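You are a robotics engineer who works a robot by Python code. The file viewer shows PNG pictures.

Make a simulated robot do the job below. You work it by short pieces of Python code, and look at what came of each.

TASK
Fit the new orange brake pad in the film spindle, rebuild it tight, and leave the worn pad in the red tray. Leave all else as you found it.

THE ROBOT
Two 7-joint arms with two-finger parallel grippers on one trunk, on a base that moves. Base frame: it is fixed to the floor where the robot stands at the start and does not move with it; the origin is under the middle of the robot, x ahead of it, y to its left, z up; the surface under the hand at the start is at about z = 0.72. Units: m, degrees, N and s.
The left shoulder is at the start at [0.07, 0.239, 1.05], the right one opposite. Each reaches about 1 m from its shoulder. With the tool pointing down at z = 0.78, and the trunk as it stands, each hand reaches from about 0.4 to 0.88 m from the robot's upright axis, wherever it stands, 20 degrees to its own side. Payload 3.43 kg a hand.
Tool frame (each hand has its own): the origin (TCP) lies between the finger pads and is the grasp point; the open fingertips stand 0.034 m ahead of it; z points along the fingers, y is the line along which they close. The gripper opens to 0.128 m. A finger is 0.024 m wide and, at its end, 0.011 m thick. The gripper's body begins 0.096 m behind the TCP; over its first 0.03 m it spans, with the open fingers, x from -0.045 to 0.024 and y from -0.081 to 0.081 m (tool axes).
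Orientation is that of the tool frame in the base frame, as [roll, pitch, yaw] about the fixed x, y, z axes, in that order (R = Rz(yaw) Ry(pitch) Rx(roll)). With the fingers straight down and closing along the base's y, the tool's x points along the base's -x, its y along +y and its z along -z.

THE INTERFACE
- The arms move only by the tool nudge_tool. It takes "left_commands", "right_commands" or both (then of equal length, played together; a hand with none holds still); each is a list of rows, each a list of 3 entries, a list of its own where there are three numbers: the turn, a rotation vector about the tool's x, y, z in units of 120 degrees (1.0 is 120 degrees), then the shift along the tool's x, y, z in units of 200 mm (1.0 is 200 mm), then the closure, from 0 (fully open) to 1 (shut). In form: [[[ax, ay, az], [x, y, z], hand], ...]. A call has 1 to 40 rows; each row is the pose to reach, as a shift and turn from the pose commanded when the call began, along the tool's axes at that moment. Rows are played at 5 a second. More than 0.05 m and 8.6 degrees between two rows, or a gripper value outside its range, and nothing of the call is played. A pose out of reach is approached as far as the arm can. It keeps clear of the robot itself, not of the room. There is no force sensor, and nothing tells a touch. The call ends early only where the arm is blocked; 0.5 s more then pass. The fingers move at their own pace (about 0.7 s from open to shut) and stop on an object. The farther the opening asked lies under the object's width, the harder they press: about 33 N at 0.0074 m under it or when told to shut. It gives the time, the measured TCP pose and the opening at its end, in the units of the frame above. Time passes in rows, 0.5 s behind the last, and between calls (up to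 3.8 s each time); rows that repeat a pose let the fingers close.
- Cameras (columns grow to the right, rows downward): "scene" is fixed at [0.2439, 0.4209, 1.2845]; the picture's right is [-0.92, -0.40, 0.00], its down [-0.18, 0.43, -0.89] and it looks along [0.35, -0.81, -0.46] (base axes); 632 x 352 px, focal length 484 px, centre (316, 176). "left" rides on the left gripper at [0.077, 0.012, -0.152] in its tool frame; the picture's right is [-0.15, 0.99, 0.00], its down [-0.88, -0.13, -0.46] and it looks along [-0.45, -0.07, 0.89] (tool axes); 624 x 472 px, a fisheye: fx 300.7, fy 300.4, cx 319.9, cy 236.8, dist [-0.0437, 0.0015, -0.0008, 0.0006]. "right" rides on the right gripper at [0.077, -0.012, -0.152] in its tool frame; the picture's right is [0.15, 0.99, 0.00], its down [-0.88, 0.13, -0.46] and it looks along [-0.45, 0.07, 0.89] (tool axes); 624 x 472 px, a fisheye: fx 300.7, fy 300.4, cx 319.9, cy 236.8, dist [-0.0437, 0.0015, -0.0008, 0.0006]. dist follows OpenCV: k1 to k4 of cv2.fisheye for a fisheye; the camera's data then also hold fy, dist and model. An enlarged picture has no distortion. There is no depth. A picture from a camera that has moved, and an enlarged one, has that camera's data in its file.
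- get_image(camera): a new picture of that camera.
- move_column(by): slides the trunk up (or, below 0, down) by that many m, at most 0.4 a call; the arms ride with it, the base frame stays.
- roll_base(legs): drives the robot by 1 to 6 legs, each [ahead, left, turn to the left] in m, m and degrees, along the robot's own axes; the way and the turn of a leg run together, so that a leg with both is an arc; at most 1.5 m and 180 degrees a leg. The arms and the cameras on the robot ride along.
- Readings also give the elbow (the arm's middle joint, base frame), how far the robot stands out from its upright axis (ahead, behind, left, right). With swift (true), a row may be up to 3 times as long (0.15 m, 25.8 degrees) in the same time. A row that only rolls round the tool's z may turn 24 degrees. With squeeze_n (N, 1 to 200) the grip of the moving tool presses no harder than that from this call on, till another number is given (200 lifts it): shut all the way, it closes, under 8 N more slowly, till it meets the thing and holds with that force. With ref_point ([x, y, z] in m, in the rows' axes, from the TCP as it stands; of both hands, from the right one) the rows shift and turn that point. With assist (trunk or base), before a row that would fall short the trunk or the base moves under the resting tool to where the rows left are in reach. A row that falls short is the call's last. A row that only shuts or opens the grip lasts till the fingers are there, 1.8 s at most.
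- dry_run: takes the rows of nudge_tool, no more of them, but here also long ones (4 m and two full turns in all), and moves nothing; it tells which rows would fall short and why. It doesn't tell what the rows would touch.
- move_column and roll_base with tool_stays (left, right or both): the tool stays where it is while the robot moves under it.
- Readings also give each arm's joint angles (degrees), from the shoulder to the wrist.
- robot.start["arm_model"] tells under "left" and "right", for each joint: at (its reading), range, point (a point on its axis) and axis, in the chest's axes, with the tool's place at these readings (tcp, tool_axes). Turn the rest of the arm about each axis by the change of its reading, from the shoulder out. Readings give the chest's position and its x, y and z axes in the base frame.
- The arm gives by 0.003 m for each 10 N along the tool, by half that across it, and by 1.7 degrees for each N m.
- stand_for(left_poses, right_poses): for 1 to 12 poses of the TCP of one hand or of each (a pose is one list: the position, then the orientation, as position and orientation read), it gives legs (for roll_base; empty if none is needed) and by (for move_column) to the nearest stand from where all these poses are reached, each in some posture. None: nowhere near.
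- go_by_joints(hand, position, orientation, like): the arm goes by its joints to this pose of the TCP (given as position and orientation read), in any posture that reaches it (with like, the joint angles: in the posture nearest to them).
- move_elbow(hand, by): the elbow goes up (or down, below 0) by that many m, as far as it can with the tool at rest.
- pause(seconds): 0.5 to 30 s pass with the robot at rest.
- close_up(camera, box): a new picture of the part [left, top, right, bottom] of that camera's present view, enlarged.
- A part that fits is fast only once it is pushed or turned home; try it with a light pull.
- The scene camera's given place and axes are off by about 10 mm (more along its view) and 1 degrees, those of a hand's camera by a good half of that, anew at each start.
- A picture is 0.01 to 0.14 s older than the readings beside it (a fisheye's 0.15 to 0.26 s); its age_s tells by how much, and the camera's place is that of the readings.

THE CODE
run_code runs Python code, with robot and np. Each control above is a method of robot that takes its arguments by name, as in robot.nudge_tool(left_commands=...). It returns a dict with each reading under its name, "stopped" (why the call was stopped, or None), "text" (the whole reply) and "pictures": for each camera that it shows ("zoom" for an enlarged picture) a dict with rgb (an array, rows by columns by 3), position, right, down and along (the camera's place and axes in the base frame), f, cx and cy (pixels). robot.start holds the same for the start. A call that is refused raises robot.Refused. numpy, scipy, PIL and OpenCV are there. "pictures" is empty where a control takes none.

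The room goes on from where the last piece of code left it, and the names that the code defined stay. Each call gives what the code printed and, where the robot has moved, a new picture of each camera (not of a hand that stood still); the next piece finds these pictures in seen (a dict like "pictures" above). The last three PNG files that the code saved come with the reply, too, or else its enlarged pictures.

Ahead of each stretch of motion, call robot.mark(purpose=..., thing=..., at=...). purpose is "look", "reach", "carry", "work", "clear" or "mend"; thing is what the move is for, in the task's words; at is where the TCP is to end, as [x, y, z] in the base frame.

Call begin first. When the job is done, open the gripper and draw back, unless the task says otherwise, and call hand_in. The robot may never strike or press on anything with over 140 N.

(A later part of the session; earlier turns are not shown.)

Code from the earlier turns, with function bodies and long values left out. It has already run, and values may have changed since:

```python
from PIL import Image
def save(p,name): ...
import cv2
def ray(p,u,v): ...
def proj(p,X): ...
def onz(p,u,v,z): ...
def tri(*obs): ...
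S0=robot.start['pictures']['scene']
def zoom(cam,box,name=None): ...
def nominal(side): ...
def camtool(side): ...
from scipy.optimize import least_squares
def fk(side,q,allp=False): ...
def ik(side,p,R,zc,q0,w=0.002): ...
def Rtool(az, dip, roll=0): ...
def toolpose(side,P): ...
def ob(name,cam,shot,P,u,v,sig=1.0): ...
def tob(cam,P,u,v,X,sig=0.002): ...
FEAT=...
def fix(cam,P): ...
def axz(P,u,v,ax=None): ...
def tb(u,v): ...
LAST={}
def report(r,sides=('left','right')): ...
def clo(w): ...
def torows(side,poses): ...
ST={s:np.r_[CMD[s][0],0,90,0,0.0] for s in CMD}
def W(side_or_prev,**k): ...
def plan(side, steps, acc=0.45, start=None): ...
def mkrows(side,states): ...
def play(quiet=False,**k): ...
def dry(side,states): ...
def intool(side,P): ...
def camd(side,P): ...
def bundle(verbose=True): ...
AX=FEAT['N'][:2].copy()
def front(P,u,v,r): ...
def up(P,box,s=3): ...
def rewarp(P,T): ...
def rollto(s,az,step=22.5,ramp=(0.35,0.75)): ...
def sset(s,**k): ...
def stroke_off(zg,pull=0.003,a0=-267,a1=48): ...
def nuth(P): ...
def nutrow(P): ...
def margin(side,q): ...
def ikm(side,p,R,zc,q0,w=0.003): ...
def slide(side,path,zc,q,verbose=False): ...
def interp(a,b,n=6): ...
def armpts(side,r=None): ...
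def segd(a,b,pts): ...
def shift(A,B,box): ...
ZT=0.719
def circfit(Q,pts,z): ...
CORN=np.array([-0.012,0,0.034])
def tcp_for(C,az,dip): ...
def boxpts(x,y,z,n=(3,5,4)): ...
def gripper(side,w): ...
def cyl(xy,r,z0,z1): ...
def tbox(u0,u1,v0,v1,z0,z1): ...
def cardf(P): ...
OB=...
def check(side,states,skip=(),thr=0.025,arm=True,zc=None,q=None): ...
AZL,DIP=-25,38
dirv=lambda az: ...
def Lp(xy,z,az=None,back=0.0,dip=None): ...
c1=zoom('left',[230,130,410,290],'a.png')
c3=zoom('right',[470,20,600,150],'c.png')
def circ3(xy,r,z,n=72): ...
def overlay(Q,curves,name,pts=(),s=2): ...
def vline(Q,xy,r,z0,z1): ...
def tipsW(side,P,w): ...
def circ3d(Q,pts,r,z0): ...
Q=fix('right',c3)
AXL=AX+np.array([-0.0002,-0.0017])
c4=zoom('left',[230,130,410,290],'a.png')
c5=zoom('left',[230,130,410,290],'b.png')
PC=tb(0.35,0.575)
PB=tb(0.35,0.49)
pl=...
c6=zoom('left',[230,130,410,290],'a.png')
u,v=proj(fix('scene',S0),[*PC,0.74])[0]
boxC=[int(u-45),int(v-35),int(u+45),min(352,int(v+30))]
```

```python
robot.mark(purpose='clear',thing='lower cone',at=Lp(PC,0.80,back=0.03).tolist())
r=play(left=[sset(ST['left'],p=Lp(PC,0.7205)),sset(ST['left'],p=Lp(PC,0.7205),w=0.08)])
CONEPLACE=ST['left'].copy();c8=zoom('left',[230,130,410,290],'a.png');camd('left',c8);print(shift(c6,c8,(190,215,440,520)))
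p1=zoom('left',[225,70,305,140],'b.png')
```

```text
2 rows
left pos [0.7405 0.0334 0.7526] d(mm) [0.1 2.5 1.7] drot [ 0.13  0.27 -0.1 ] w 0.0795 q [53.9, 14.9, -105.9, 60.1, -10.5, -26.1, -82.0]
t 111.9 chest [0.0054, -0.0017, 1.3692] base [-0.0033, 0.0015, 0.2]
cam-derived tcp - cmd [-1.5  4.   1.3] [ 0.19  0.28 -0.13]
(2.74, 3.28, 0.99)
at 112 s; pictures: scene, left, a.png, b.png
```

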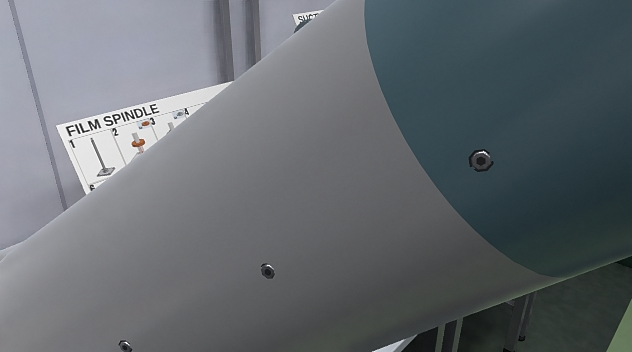

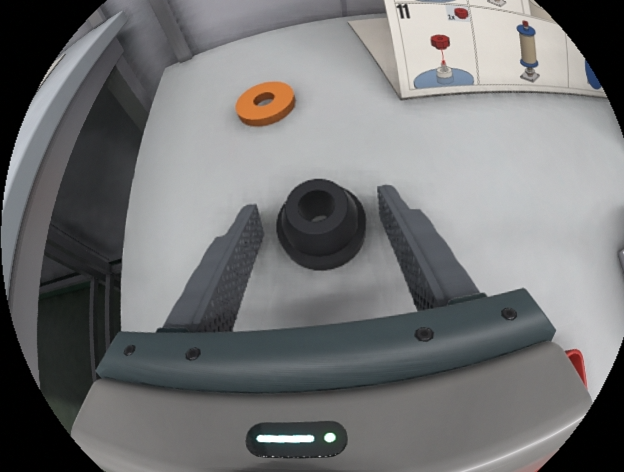

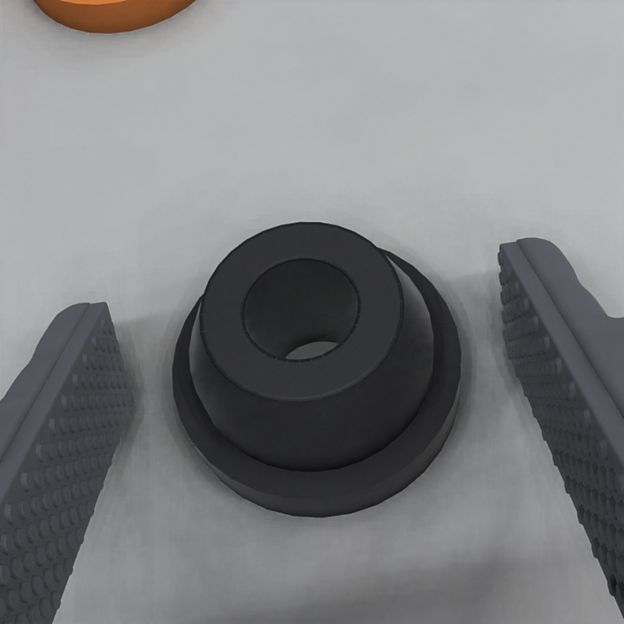

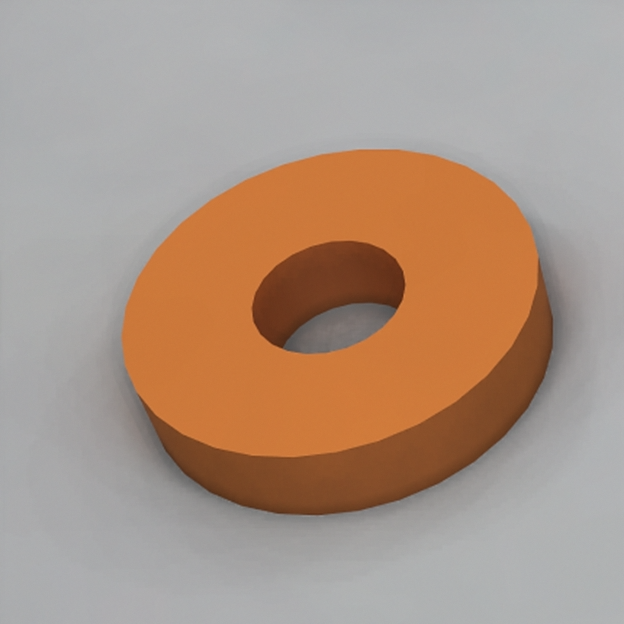

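```python
ob('pad','left',3,p1,328.5,296);bundle(False);print('pad',FEAT['pad'],'N',FEAT['N'],FEAT['T1'])
Q=fix('left',p1);zp=FEAT['pad'][2]
print(circfit(Q,[(122,340),(375,149),(538,260),(285,457),(215,207),(470,388)],zp),circfit(Q,[(252,310),(405,283),(345,240),(312,354)],zp),circfit(Q,[(312,515),(553,322),(180,470),(470,465)],zp-0.010))
OB['cone']=cyl(PC+[0,.003],.03,ZT,.755)
AZR=18
def Rp(xy,z,back=0.0,az=None): return np.r_[np.array(xy)-dirv(AZR if az is None else az)*(0.02+back),z]
AXR2=AX+np.array([0.0003,-0.002])
plR=plan('right',[dict(z=0.985,r=0.03,v=0.15),dict(p=Rp(AXR2,0.90,back=0.125),az=AZR,dip=6,roll=180,w=0.07,r=0.04,om=41),dict(p=Rp(AXR2,0.7925,back=0.11),dip=0,v=0.1)])
q=check('right',plR,thr=0.03);dry('right',plR)
s=plR[-1];pl2=plan('right',[dict(p=Rp(AXR2,0.7925)),dict(z=1.075)],start=s)
q=check('right',pl2,q=q,thr=0.03);dry('right',plR+pl2)
```

```text
pad [0.9022 0.0042 0.7282] N [ 0.5101 -0.2268  1.0576] [ 0.2375 -0.4057  0.7179]
(array([0.9012, 0.0042]), np.float64(0.028688592876033425), np.float64(0.0005519378715432886)) (array([0.9016, 0.0042]), np.float64(0.010725551890485796), np.float64(5.344505570433022e-05)) (array([0.9016, 0.0043]), np.float64(0.029138857002893082), np.float64(3.9308828039047266e-05))
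right 31 rows; near: {('finger', 'roll'): (0.004, 0), ('finger', 'lowflange'): (0.0269, 30), ('body', 'table'): (0.0285, 30), ('wrist', 'table'): (0.0297, 30)} ik err 0.02 q end [ -25.   -8.   27.   89.  -63.   54. -124.]
every row is in reach
right 15 rows; near: {('finger', 'lowflange'): (-0.0008, 6), ('body', 'table'): (0.0285, 0), ('wrist', 'table'): (0.0235, 1), ('body', 'topfl'): (0.0245, 2), ('finger', 'shaft'): (0.023, 4), ('finger', 'disc'): (0.0224, 4), ('body', 'spacer'): (0.0226, 3), ('forearm', 'table'): (0.0235, 4)} ik err 0.0 q end [ -18.   -8.   20.  135. -119.   46.  -52.]
every row is in reach
at 112 s; pictures: scene
```

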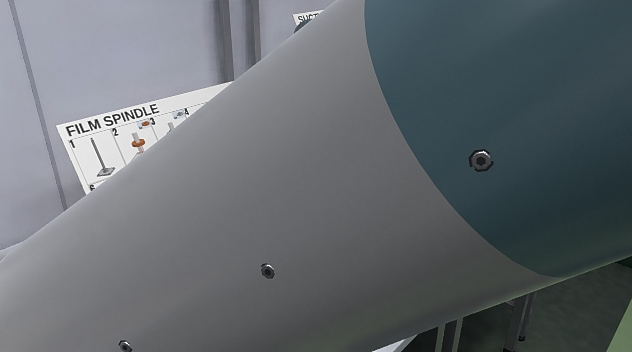

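```python
plR=plan('right',[dict(z=0.985,r=0.03,v=0.15),dict(p=Rp(AXR2,0.89,back=0.11),az=AZR,dip=5,roll=180,w=0.07,r=0.04,om=41),dict(p=Rp(AXR2,0.7925,back=0.098),dip=0,v=0.1)])
q=check('right',plR,thr=0.03);dry('right',plR)
robot.mark(purpose='reach',thing='lower flange, by its hub',at=Rp(AXR2,0.7925).tolist())
r=play(right=plR)
d1=zoom('right',[210,90,430,270],'a.png');camd('right',d1)
Q=fix('right',d1);overlay(Q,[circ3(AX,.075,.8114,200),circ3(AX,.075,.8073,200),circ3(AX,.04,.758),*vline(Q,AX,.01,.815,1.0)],'b.png',tipsW('right',d1,0.07))
```

```text
right 31 rows; near: {('finger', 'roll'): (0.004, 0), ('finger', 'lowflange'): (0.0158, 30), ('body', 'table'): (0.0285, 30), ('wrist', 'table'): (0.0272, 30)} ik err 0.02 q end [ -24.   -8.   27.   89.  -64.   53. -123.]
every row is in reach
31 rows
right pos [ 0.3946 -0.2649  0.7935] d(mm) [-3.7  0.3  1. ] drot [ 0.3  -0.03  0.1 ] w 0.07 q [-19.7, 37.6, -38.9, 89.7, -130.7, -43.7, -24.0]
t 121.7 chest [0.0034, -0.0002, 1.3698] base [-0.0033, 0.0015, 0.2]
cam-derived tcp - cmd [-2.2 -0.4  1.7] [0.36 0.03 0.16]
at 122 s; pictures: scene, right, a.png, b.png
```

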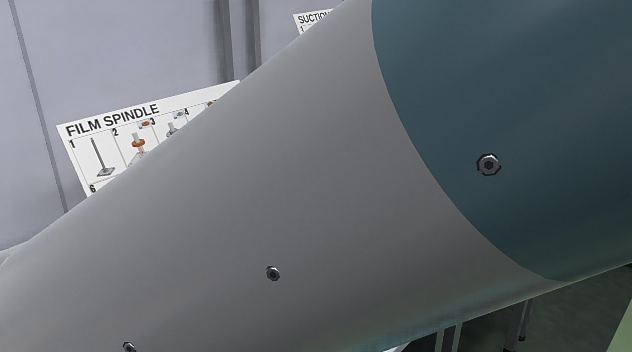

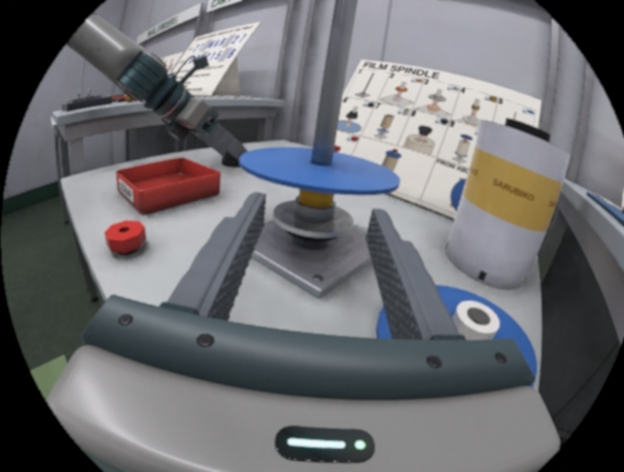

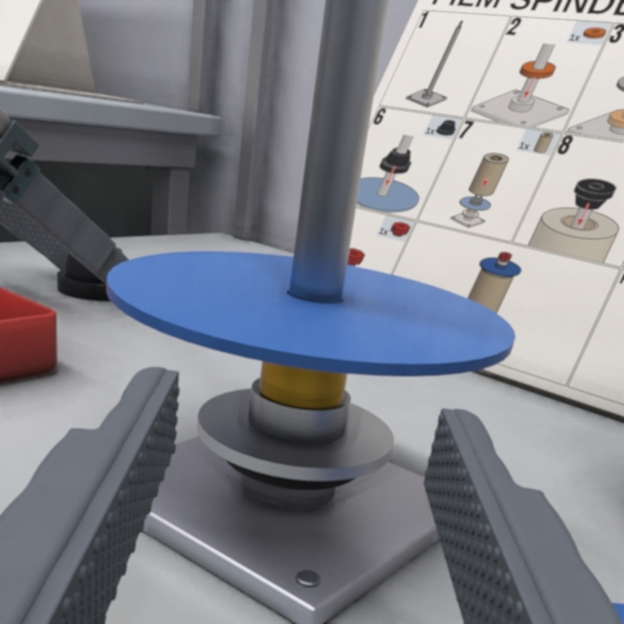

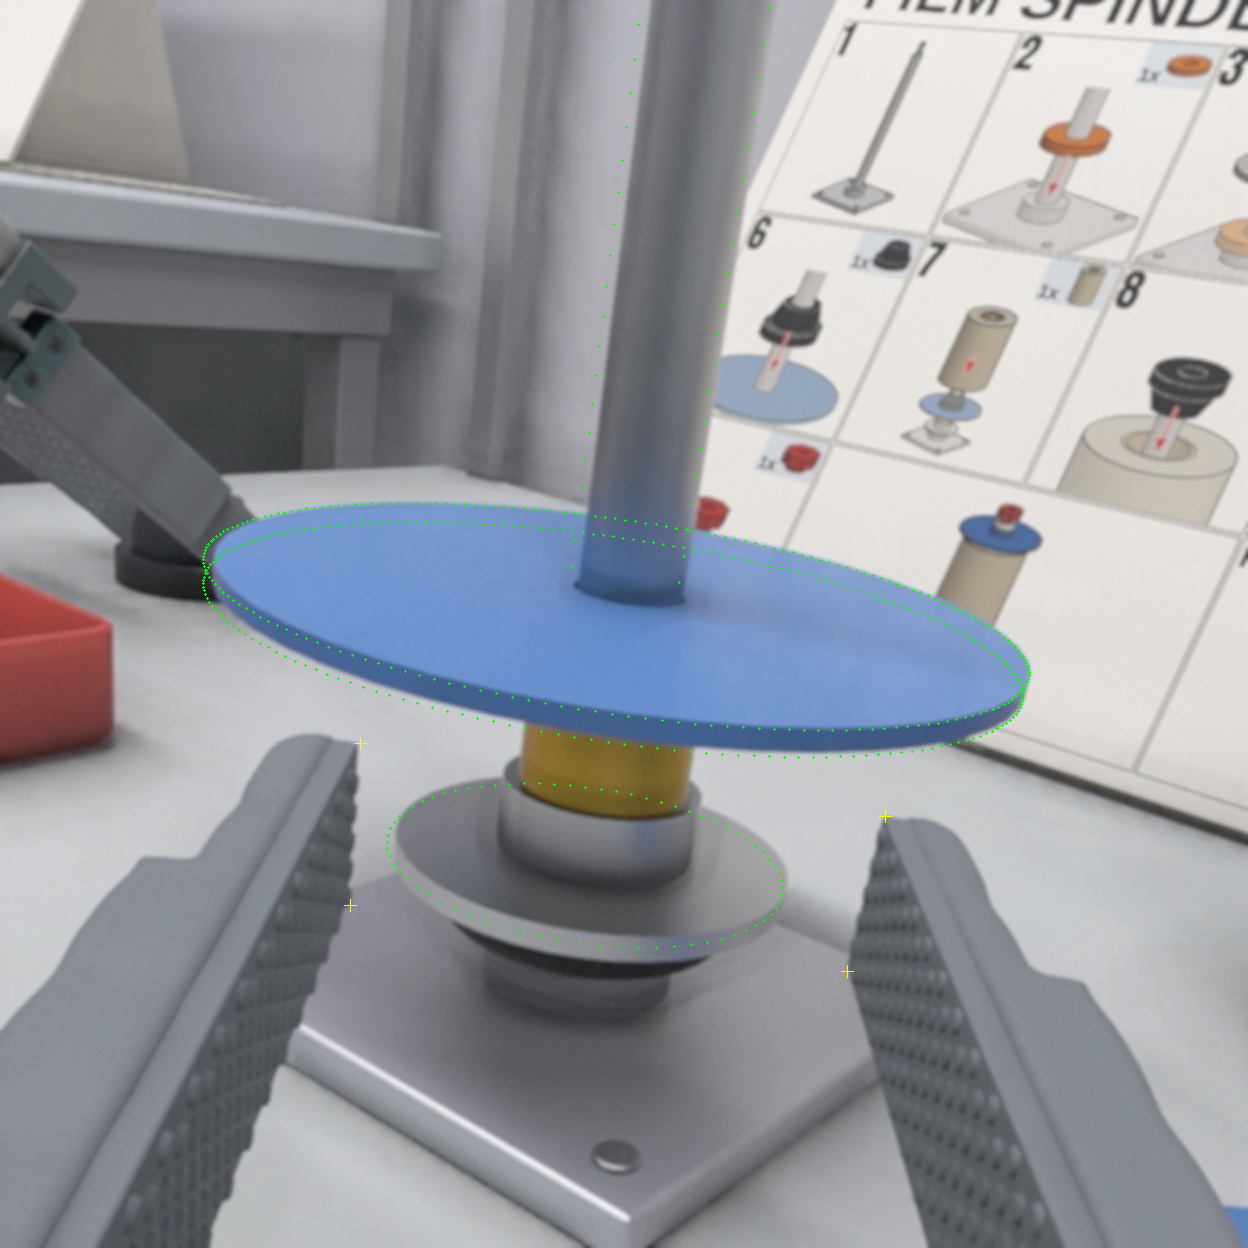

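```python
def shaftfit(Q,left,right,r=0.01):
    # axis position from silhouette points, shaft assumed upright
    def az(p):
        d=ray(Q,*p)[1];return np.arctan2(d[1],d[0])
    a=np.array([az(p) for p in left]);b=np.array([az(p) for p in right]);m=(a.mean()+b.mean())/2;D=r/np.sin(abs(a.mean()-b.mean())/2)
    return m,D
def shaftlat(side,P,left,right):
    Q=fix(side,P);m,D=shaftfit(Q,left,right);t,Rt=toolpose(side,P)
    Dk=np.linalg.norm(AX-Q['position'][:2]);X=Q['position'][:2]+Dk*np.array([np.cos(m),np.sin(m)])
    f=dirv(ST[side][3]);l=np.array([-f[1],f[0]])
    print('dist by width',round(D,4),'known',round(Dk,4),'shaft seen at',X,' ahead of tcp',round((X-t[:2])@f,4),'left of tcp',round((X-t[:2])@l,4))
    return (X-t[:2])@f,(X-t[:2])@l
a,l=shaftlat('right',d1,[(291,280),(308,140)],[(346,285),(366,140)])
f=dirv(AZR);lf=np.array([-f[1],f[0]])
tgt=ST['right'][:2]+f*(a-0.02)+lf*l;print(tgt,Rp(AXR2,0)[:2])
r=play(right=plan('right',[dict(xy=tgt,z=0.7915,w=0.06,v=0.08)]))
d2=zoom('right',[210,110,430,290],'a.png');camd('right',d2)
Q=fix('right',d2);overlay(Q,[circ3(AX,.075,.8114,200),circ3(AX,.075,.8073,200),*vline(Q,AX,.01,.815,1.0)],'b.png')
d3=zoom('left',[520,150,620,290],'c.png')
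```

```text
dist by width 0.2738 known 0.272 shaft seen at [ 0.5107 -0.2283]  ahead of tcp 0.1205 left of tcp 0.0001
[ 0.4938 -0.2341] [ 0.4915 -0.2349]
8 rows
right pos [ 0.4924 -0.2347  0.7921] d(mm) [-1.4 -0.6  0.6] drot [-0.09 -0.05  0.1 ] w 0.0597 q [-8.8, 32.4, -39.6, 84.8, -128.6, -35.8, -25.2]
t 124.0 chest [0.0038, -0.0, 1.3698] base [-0.0033, 0.0015, 0.2]
cam-derived tcp - cmd [ 1.3 -1.5  0.5] [-0.19 -0.01  0.08]
at 124 s; pictures: scene, right, a.png, b.png, c.png
```

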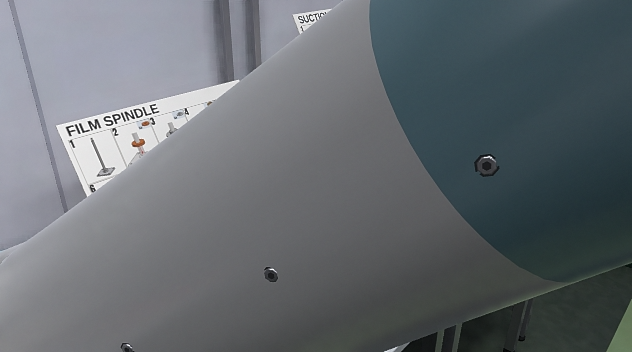

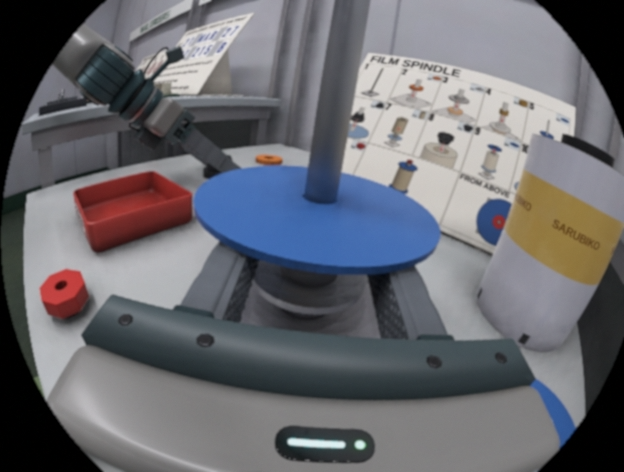

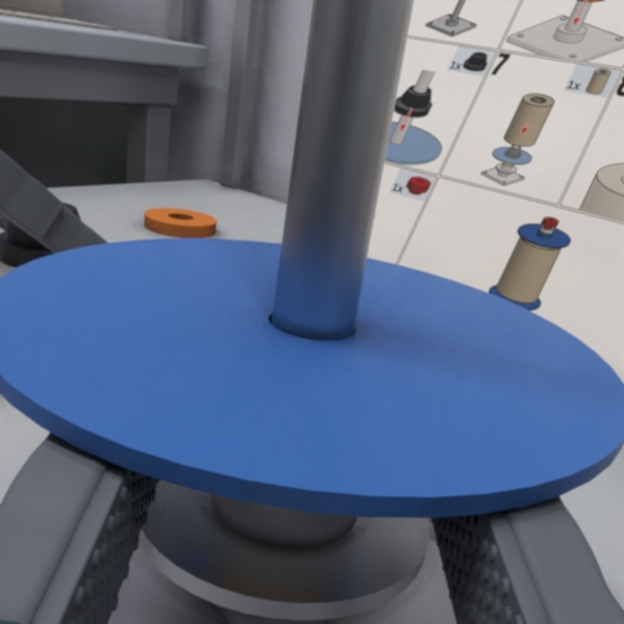

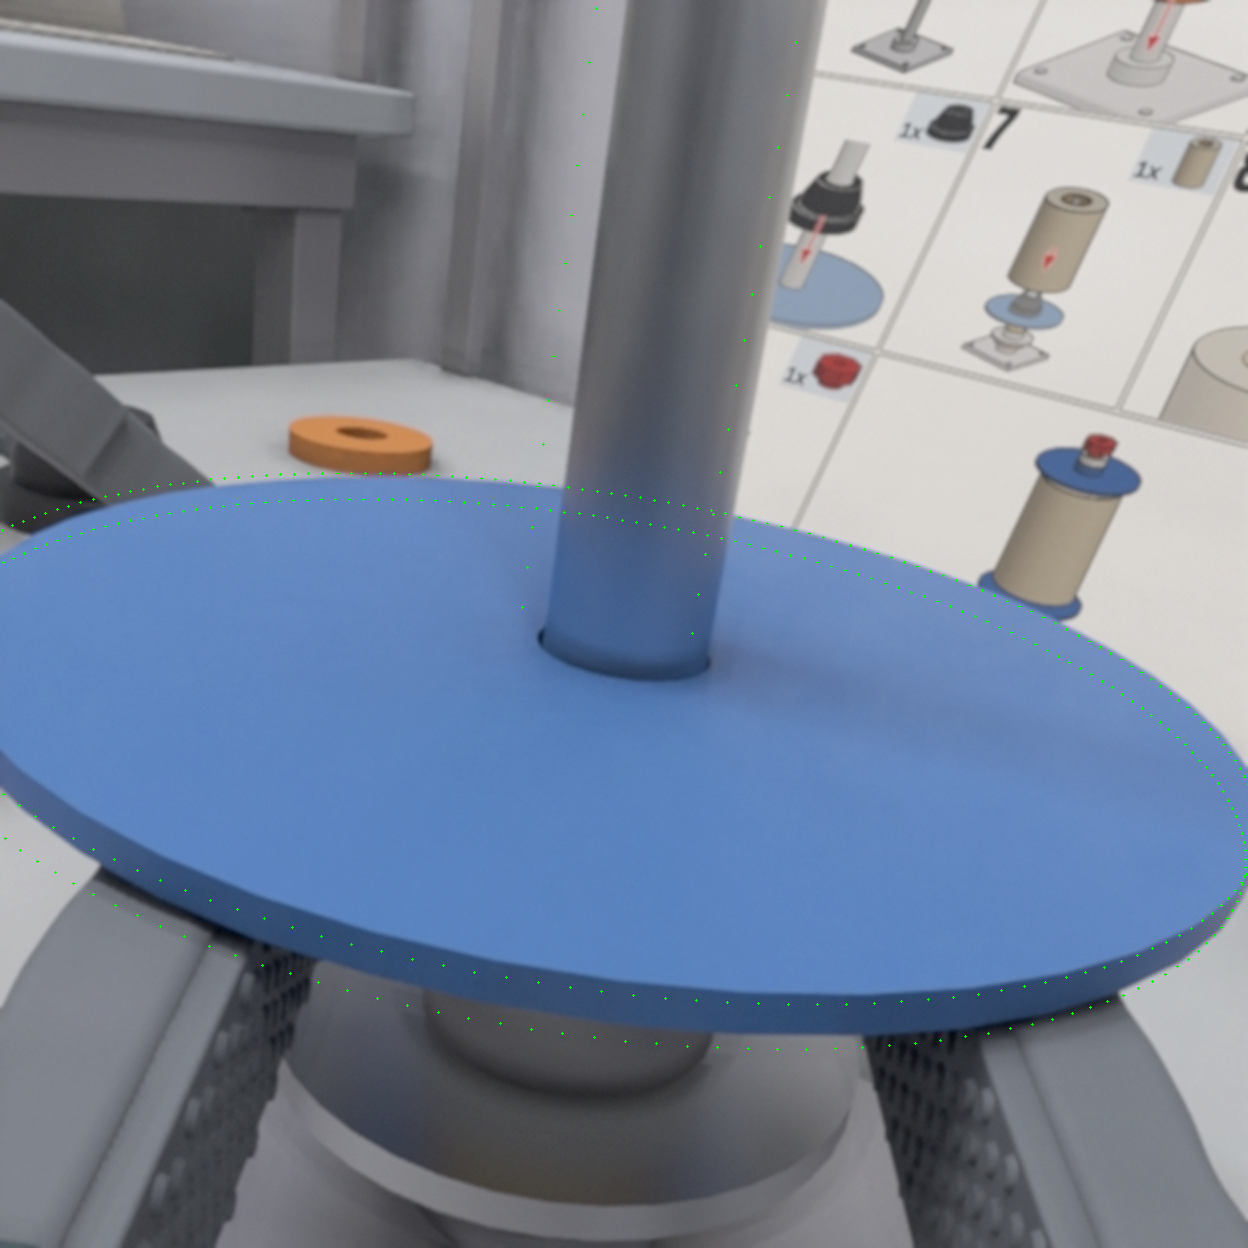

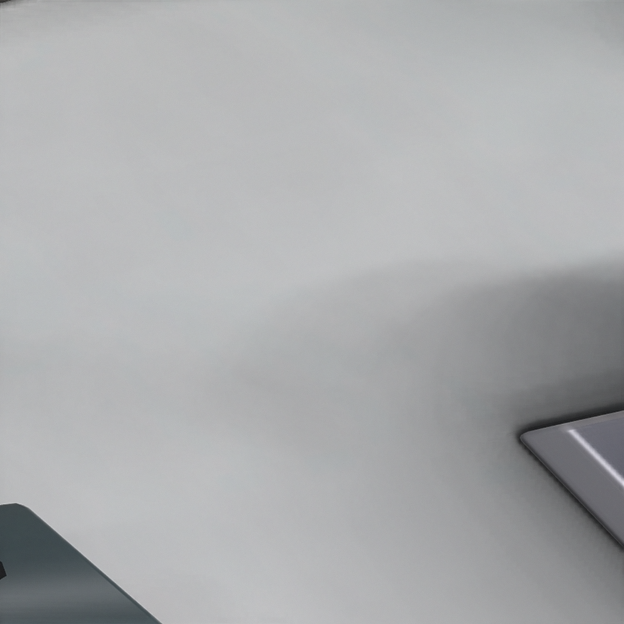

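```python
a,l=shaftlat('right',d2,[(274,312),(291,170),(313,5)],[(357,318),(381,180),(411,5)])
tgt=ST['right'][:2]+lf*l;print(tgt)
assert abs(l)<0.003
r=play(right=[sset(ST['right'],xy=tgt,w=0.05),sset(ST['right'],xy=tgt,w=0)])
LFGRIP=ST['right'].copy();d4=zoom('right',[210,110,430,290],'a.png');camd('right',d4)
```

```text
dist by width 0.1745 known 0.1684 shaft seen at [ 0.511  -0.2293]  ahead of tcp 0.017 left of tcp 0.001
[ 0.4935 -0.2331]
2 rows
right pos [ 0.491  -0.2334  0.7922] d(mm) [-2.5 -0.3  0.7] drot [-0.01  0.1   0.1 ] w 0.0388 q [-8.9, 32.3, -39.5, 85.0, -128.5, -35.7, -25.4]
t 125.3 chest [0.0037, -0.0, 1.3698] base [-0.0033, 0.0015, 0.2]
cam-derived tcp - cmd [ 0.9 -0.   0.5] [-0.09  0.09  0.05]
at 125 s; pictures: scene, right, a.png
```

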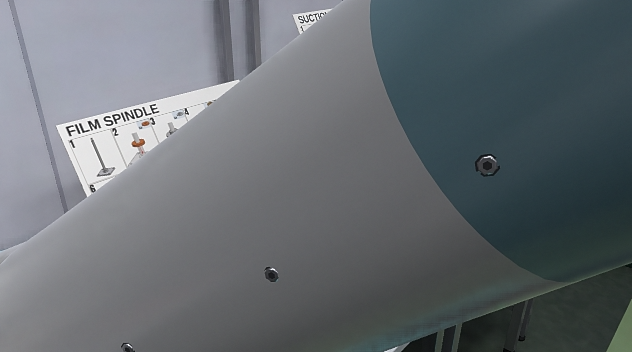

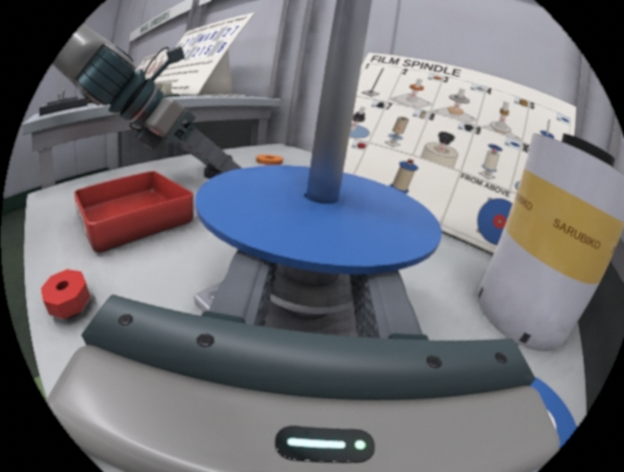

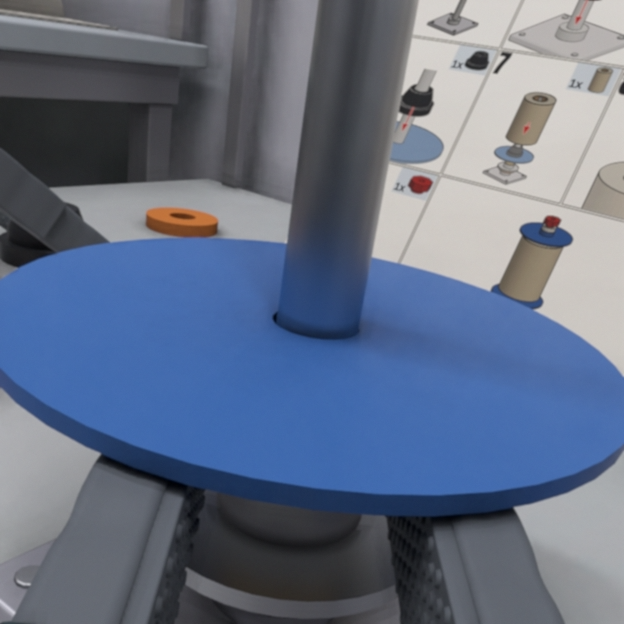

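```python
PARK=Rp((0.42,-0.44),1.085)
pl=plan('right',[dict(z=1.072,v=0.09)],acc=0.2)
pl2=plan('right',[dict(z=1.09,v=0.09,r=0.015),dict(p=PARK,v=0.15)],acc=0.2)
check('right',pl2,skip=('lowflange',));dry('right',pl2)
robot.mark(purpose='carry',thing='lower flange off the shaft, held aside',at=PARK.tolist())
r=play(right=pl2)
d5=zoom('right',[210,110,430,290],'a.png');camd('right',d5);print(shift(d4,d5,(200,400,500,540)))
```

```text
right 28 rows; near: {('finger', 'shaft'): (0.0069, 15), ('finger', 'disc'): (0.0247, 0), ('body', 'spacer'): (0.0245, 0)} ik err 0.01 q end [-38.  22.  38. 126. -68.  33. -70.]
every row is in reach
28 rows
right pos [ 0.4005 -0.4461  1.0858] d(mm) [-0.5  0.1  0.8] drot [ 0.19 -0.05  0.1 ] w 0.0388 q [-39.3, 24.1, 36.4, 126.6, -66.1, 30.6, -71.6]
t 131.5 chest [0.003, -0.0005, 1.3693] base [-0.0033, 0.0015, 0.2]
cam-derived tcp - cmd [-0.4  0.6 -0.3] [ 0.23 -0.07  0.06]
(-62.24, -239.04, 0.79)
at 131 s; pictures: scene, right, a.png
```

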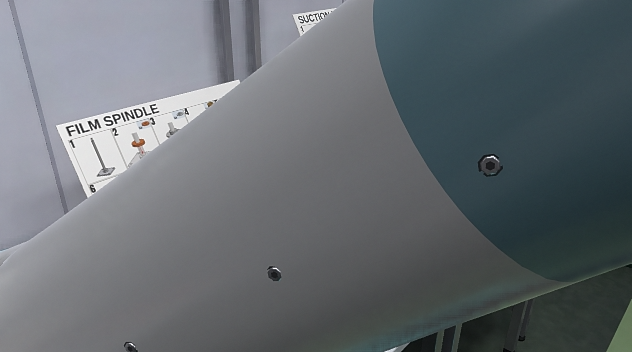

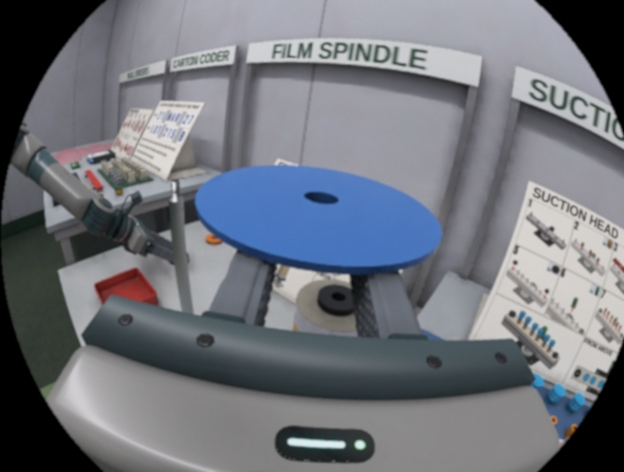

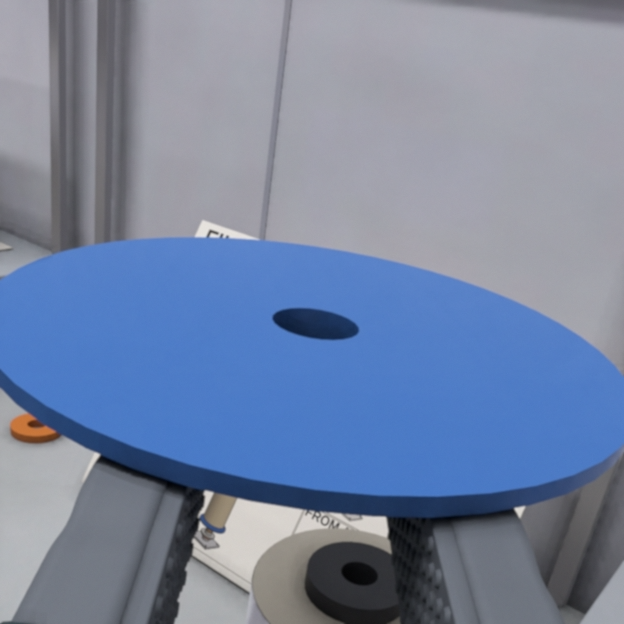

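```python
OB.pop('lowflange');OB['boss']=cyl(AX,.02,.73,.773)
AXL=AX+np.array([0.0003,-0.0022])
pl=plan('left',[dict(p=Lp(PC,0.81,back=0.02),r=0.04),dict(p=Lp(AXL,0.83,back=0.075),w=0.062,r=0.045),dict(p=Lp(AXL,0.79,back=0.005),r=0.008,v=0.1),dict(p=Lp(AXL,0.779),v=0.05)])
check('left',pl);dry('left',pl)
robot.mark(purpose='reach',thing='brass bush',at=Lp(AXL,0.775).tolist())
r=play(left=pl)
b1=zoom('left',[250,160,390,290],'a.png');camd('left',b1)
Q=fix('left',b1);overlay(Q,[circ3(AX,.0175,.793),circ3(AX,.02,.773),circ3(AX,.04,.7583),*vline(Q,AX,.01,.8,1.0)],'b.png',tipsW('left',b1,0.062))
b2=zoom('scene',[265,235,355,300],'c.png')
```

```text
left 17 rows; near: {('finger', 'table'): (0.0101, 0), ('finger', 'cone'): (0.0073, 0), ('finger', 'shaft'): (0.0191, 15), ('finger', 'boss'): (0.0111, 16), ('finger', 'disc'): (0.021, 16)} ik err 0.0 q end [  46.   -5. -110.   83.   -8.  -70.  -84.]
every row is in reach
17 rows
left pos [ 0.4945 -0.2202  0.8093] d(mm) [-0.3  1.4 -0.1] drot [0.1  0.06 0.28] w 0.0618 q [47.3, -4.9, -111.1, 83.6, -7.5, -70.9, -83.5]
t 135.3 chest [0.0024, -0.0019, 1.3689] base [-0.0033, 0.0015, 0.2]
cam-derived tcp - cmd [-1.1 -0.2 -0.2] [0.1  0.09 0.15]
at 135 s; pictures: scene, right, left, a.png, b.png, c.png
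```

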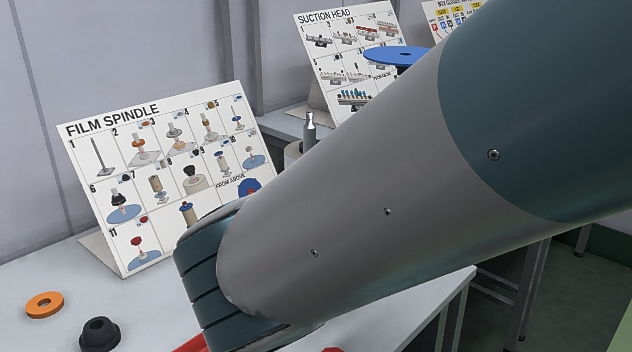

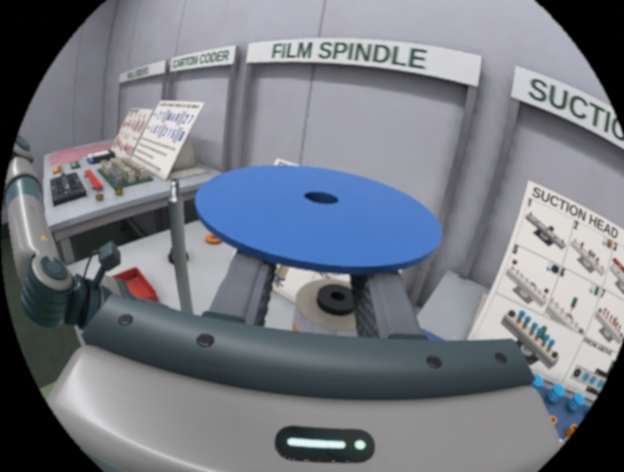

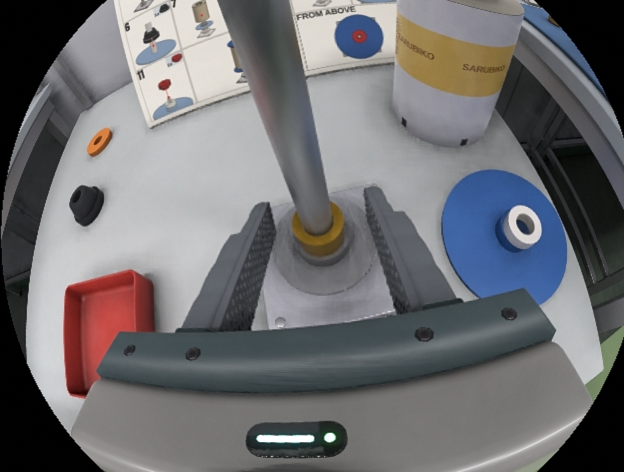

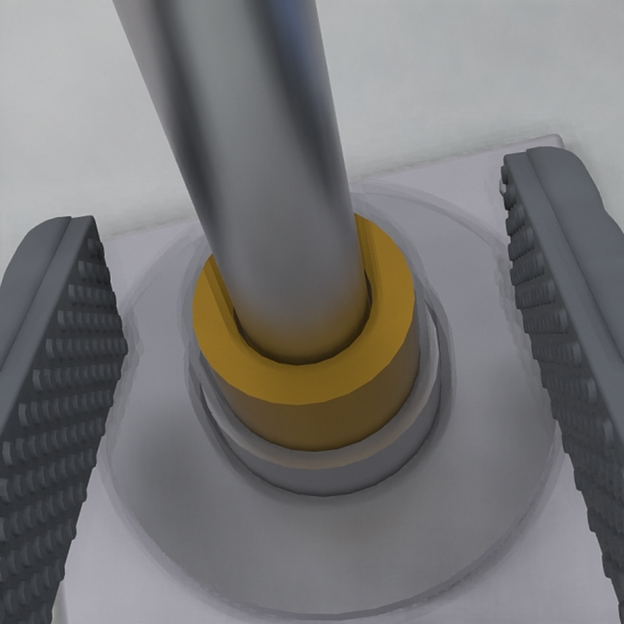

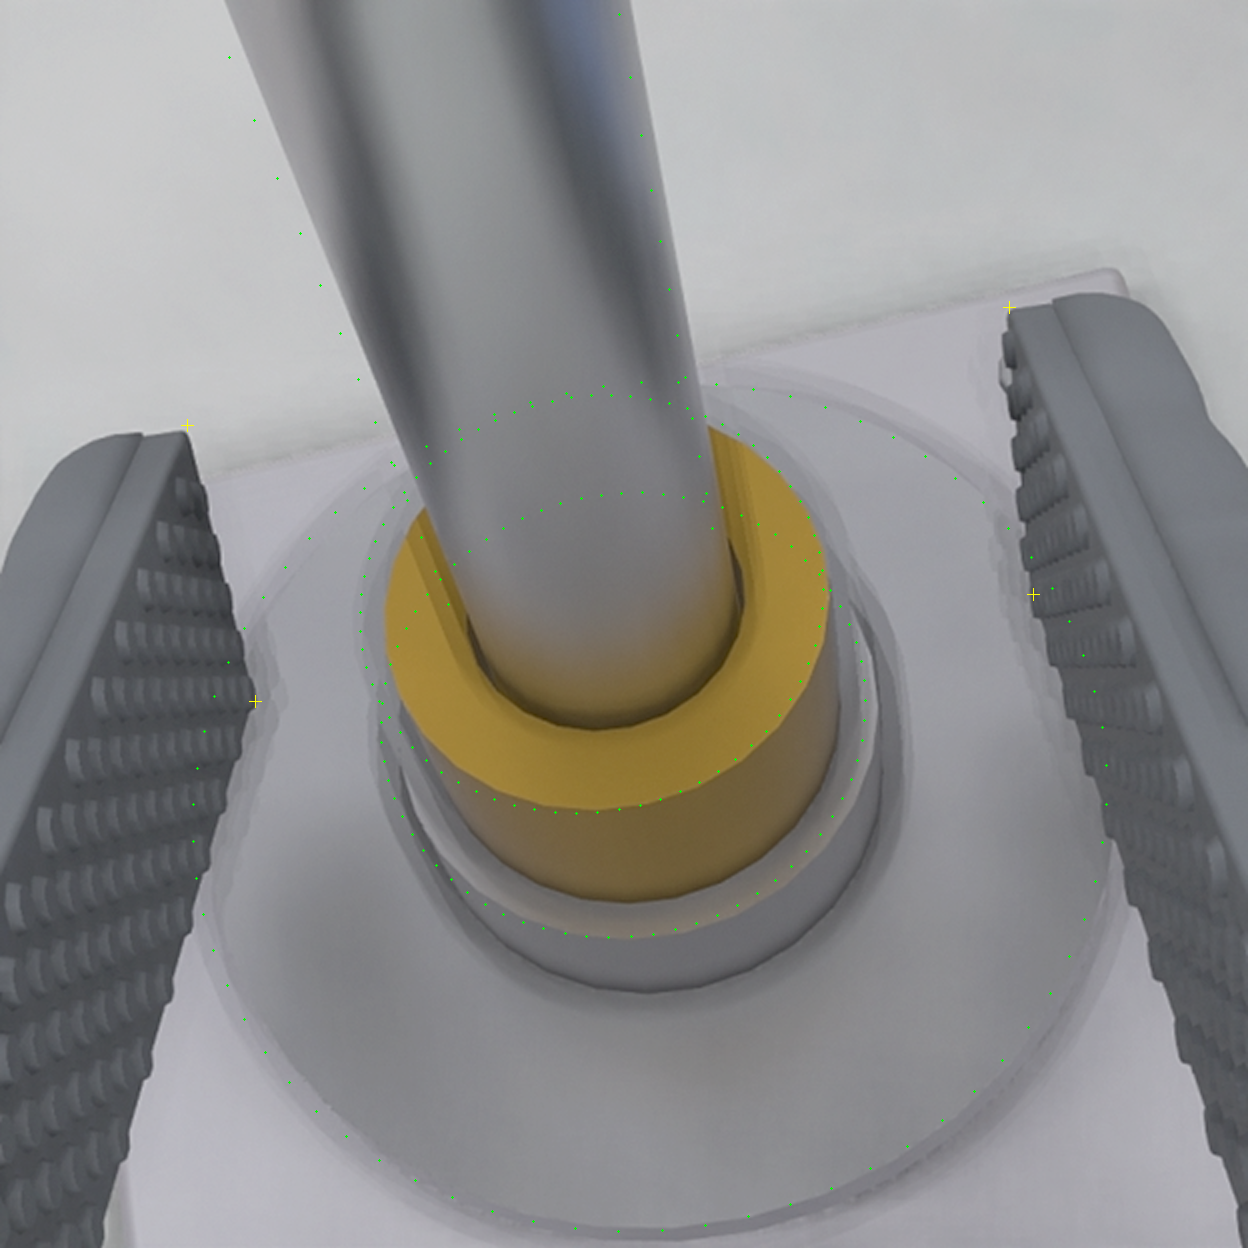

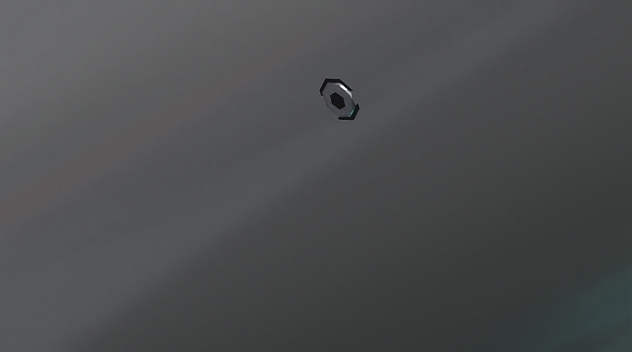

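```python
fL=dirv(AZL);lL=np.array([-fL[1],fL[0]])
a,l=shaftlat('left',b1,[(232,300),(180,170),(117,12)],[(366,275),(342,140),(316,3)])
print('corner ahead of tcp',(Rtool(AZL,DIP,180)@CORN)[:2]@fL)
assert abs(l)<0.003
AXL=AXL+lL*l;print(AXL)
r=play(left=[sset(ST['left'],p=Lp(AXL,0.776),w=0.046),sset(ST['left'],p=Lp(AXL,0.776),w=0)])
BUSHGRIP=ST['left'].copy();b3=zoom('left',[250,160,390,290],'a.png');camd('left',b3)
assert 0.030<LAST['left_grip_width']<0.036
def carry_off(P,zend,ztop=1.085,vend=0.035):
    return plan('left',[dict(p=Lp(AXL,1.0),v=0.1,r=0.01),dict(p=Lp(AXL,ztop+0.012),v=0.1,r=0.02),dict(p=Lp(AXL+0.45*(P-AXL),ztop+0.005),r=0.06),dict(p=Lp(P,0.86),r=0.07),dict(p=Lp(P,zend+0.027),r=0.005),dict(p=Lp(P,zend),v=vend)],acc=0.3)
pl=carry_off(PB,0.7195+0.003-0.0015)
check('left',pl,skip=('boss','disc'));dry('left',pl)
robot.mark(purpose='carry',thing='brass bush to the table',at=pl[-1][:3].tolist())
r=play(left=pl)
b4=zoom('left',[250,160,390,290],'b.png');camd('left',b4)
```

```text
dist by width 0.0902 known 0.0901 shaft seen at [ 0.5099 -0.2277]  ahead of tcp 0.0173 left of tcp 0.0015
corner ahead of tcp 0.019404427918720654
[ 0.5111 -0.2276]
2 rows
left pos [ 0.4949 -0.2194  0.8093] d(mm) [-0.5  0.9  2.9] drot [-0.14 -0.16 -0.08] w 0.0333 q [47.2, -4.8, -111.2, 83.5, -8.0, -70.5, -83.3]
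t 136.3 chest [0.0007, -0.0014, 1.3693] base [-0.0033, 0.0015, 0.2]
cam-derived tcp - cmd [-0.5  0.6  2.9] [-0.15 -0.21  0.03]
left 34 rows; near: {('finger', 'shaft'): (0.0071, 0), ('finger', 'table'): (0.002, 33), ('body', 'tray'): (0.02, 33)} ik err 0.0 q end [ 46.   8. -93.  58.  -8. -31. -97.]
every row is in reach
34 rows
left pos [ 0.7122 -0.0476  0.7559] d(mm) [-0.4  1.8  4.5] drot [-0.22 -0.34  0.12] w 0.0328 q [46.9, 9.0, -93.7, 60.3, -8.3, -32.1, -96.4]
t 143.5 chest [0.0022, -0.0007, 1.3686] base [-0.0033, 0.0015, 0.2]
cam-derived tcp - cmd [-1.   1.8  4.5] [-0.14 -0.26  0.06]
at 144 s; pictures: scene, right, left, a.png, b.png
```

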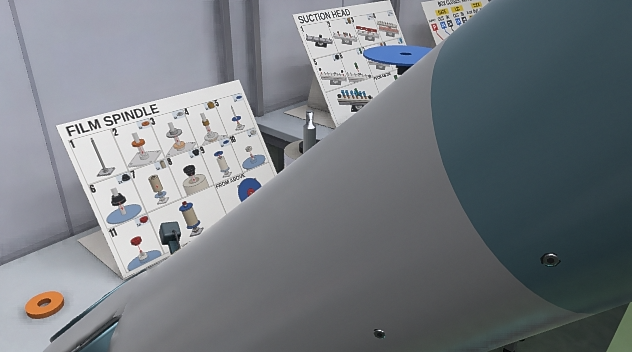

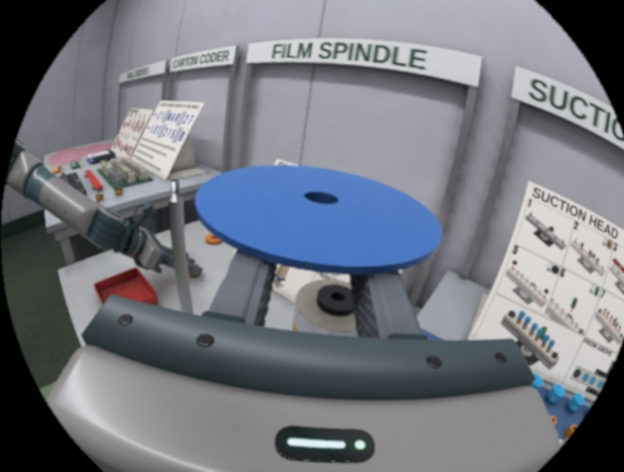

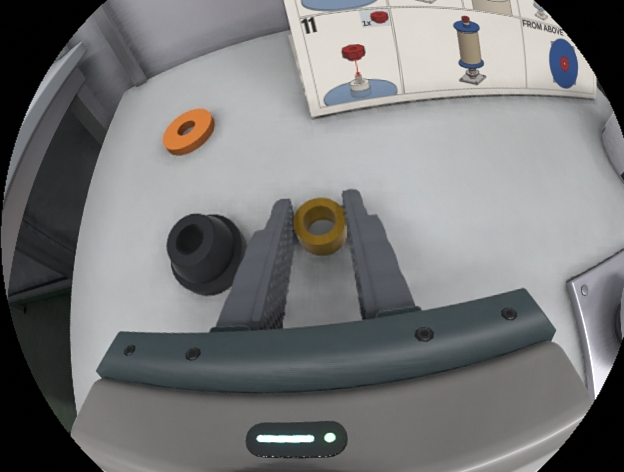

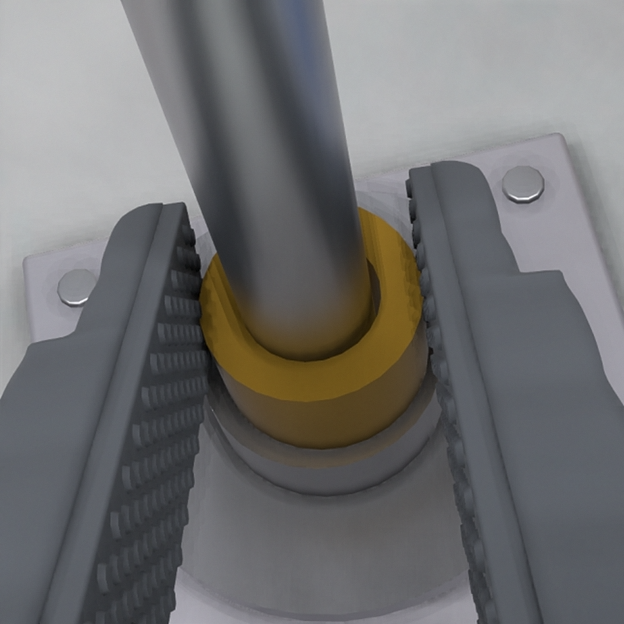

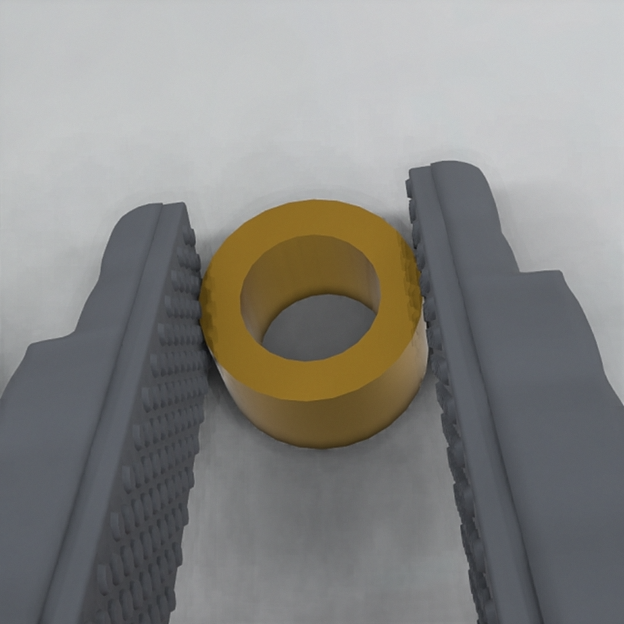

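```python
robot.mark(purpose='clear',thing='brass bush',at=Lp(PB,0.80,back=0.02).tolist())
s=sset(ST['left'],p=Lp(PB,0.7245))
r=play(left=[s,s,sset(s,w=0.056)],quiet=True)
BUSHPLACE=ST['left'].copy();b5=zoom('left',[250,160,390,290],'c.png');camd('left',b5)
OB['bush']=cyl(PB,.017,ZT,.74)
pl=plan('left',[dict(p=Lp(PB,0.80,back=0.02),r=0.04),dict(p=Lp(AXL,0.815,back=0.075),w=0.064,r=0.045),dict(p=Lp(AXL,0.775,back=0.005),r=0.008,v=0.1),dict(p=Lp(AXL,0.7615),v=0.04)])
check('left',pl);dry('left',pl)
robot.mark(purpose='reach',thing='brake disc, by its boss',at=Lp(AXL,0.7605).tolist())
r=play(left=pl)
e1=zoom('left',[250,160,390,290],'a.png');camd('left',e1)
Q=fix('left',e1);overlay(Q,[circ3(AX,.02,.773),circ3(AX,.02,.7583),circ3(AX,.04,.7583),*vline(Q,AX,.01,.78,1.0)],'b.png',tipsW('left',e1,0.064))
```

```text
cam-derived tcp - cmd [-1.3  2.6 -0.2] [0.34 0.11 0.05]
left 16 rows; near: {('finger', 'table'): (0.0133, 0), ('finger', 'cone'): (0.0183, 0), ('finger', 'bush'): (0.011, 0), ('finger', 'shaft'): (0.0123, 8), ('finger', 'boss'): (0.0116, 14), ('finger', 'disc'): (0.0035, 15)} ik err 0.0 q end [  37.   -3. -100.   80.  -15.  -66.  -94.]
every row is in reach
16 rows
left pos [ 0.496  -0.2184  0.793 ] d(mm) [0.6 1.9 1.1] drot [0.15 0.04 0.16] w 0.0638 q [37.2, -2.5, -99.0, 81.1, -15.3, -66.6, -94.9]
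t 148.2 chest [0.0028, -0.0027, 1.3693] base [-0.0033, 0.0015, 0.2]
cam-derived tcp - cmd [-1.7  2.1  0.8] [ 0.13 -0.04  0.16]
at 148 s; pictures: scene, right, left, c.png, a.png, b.png
```

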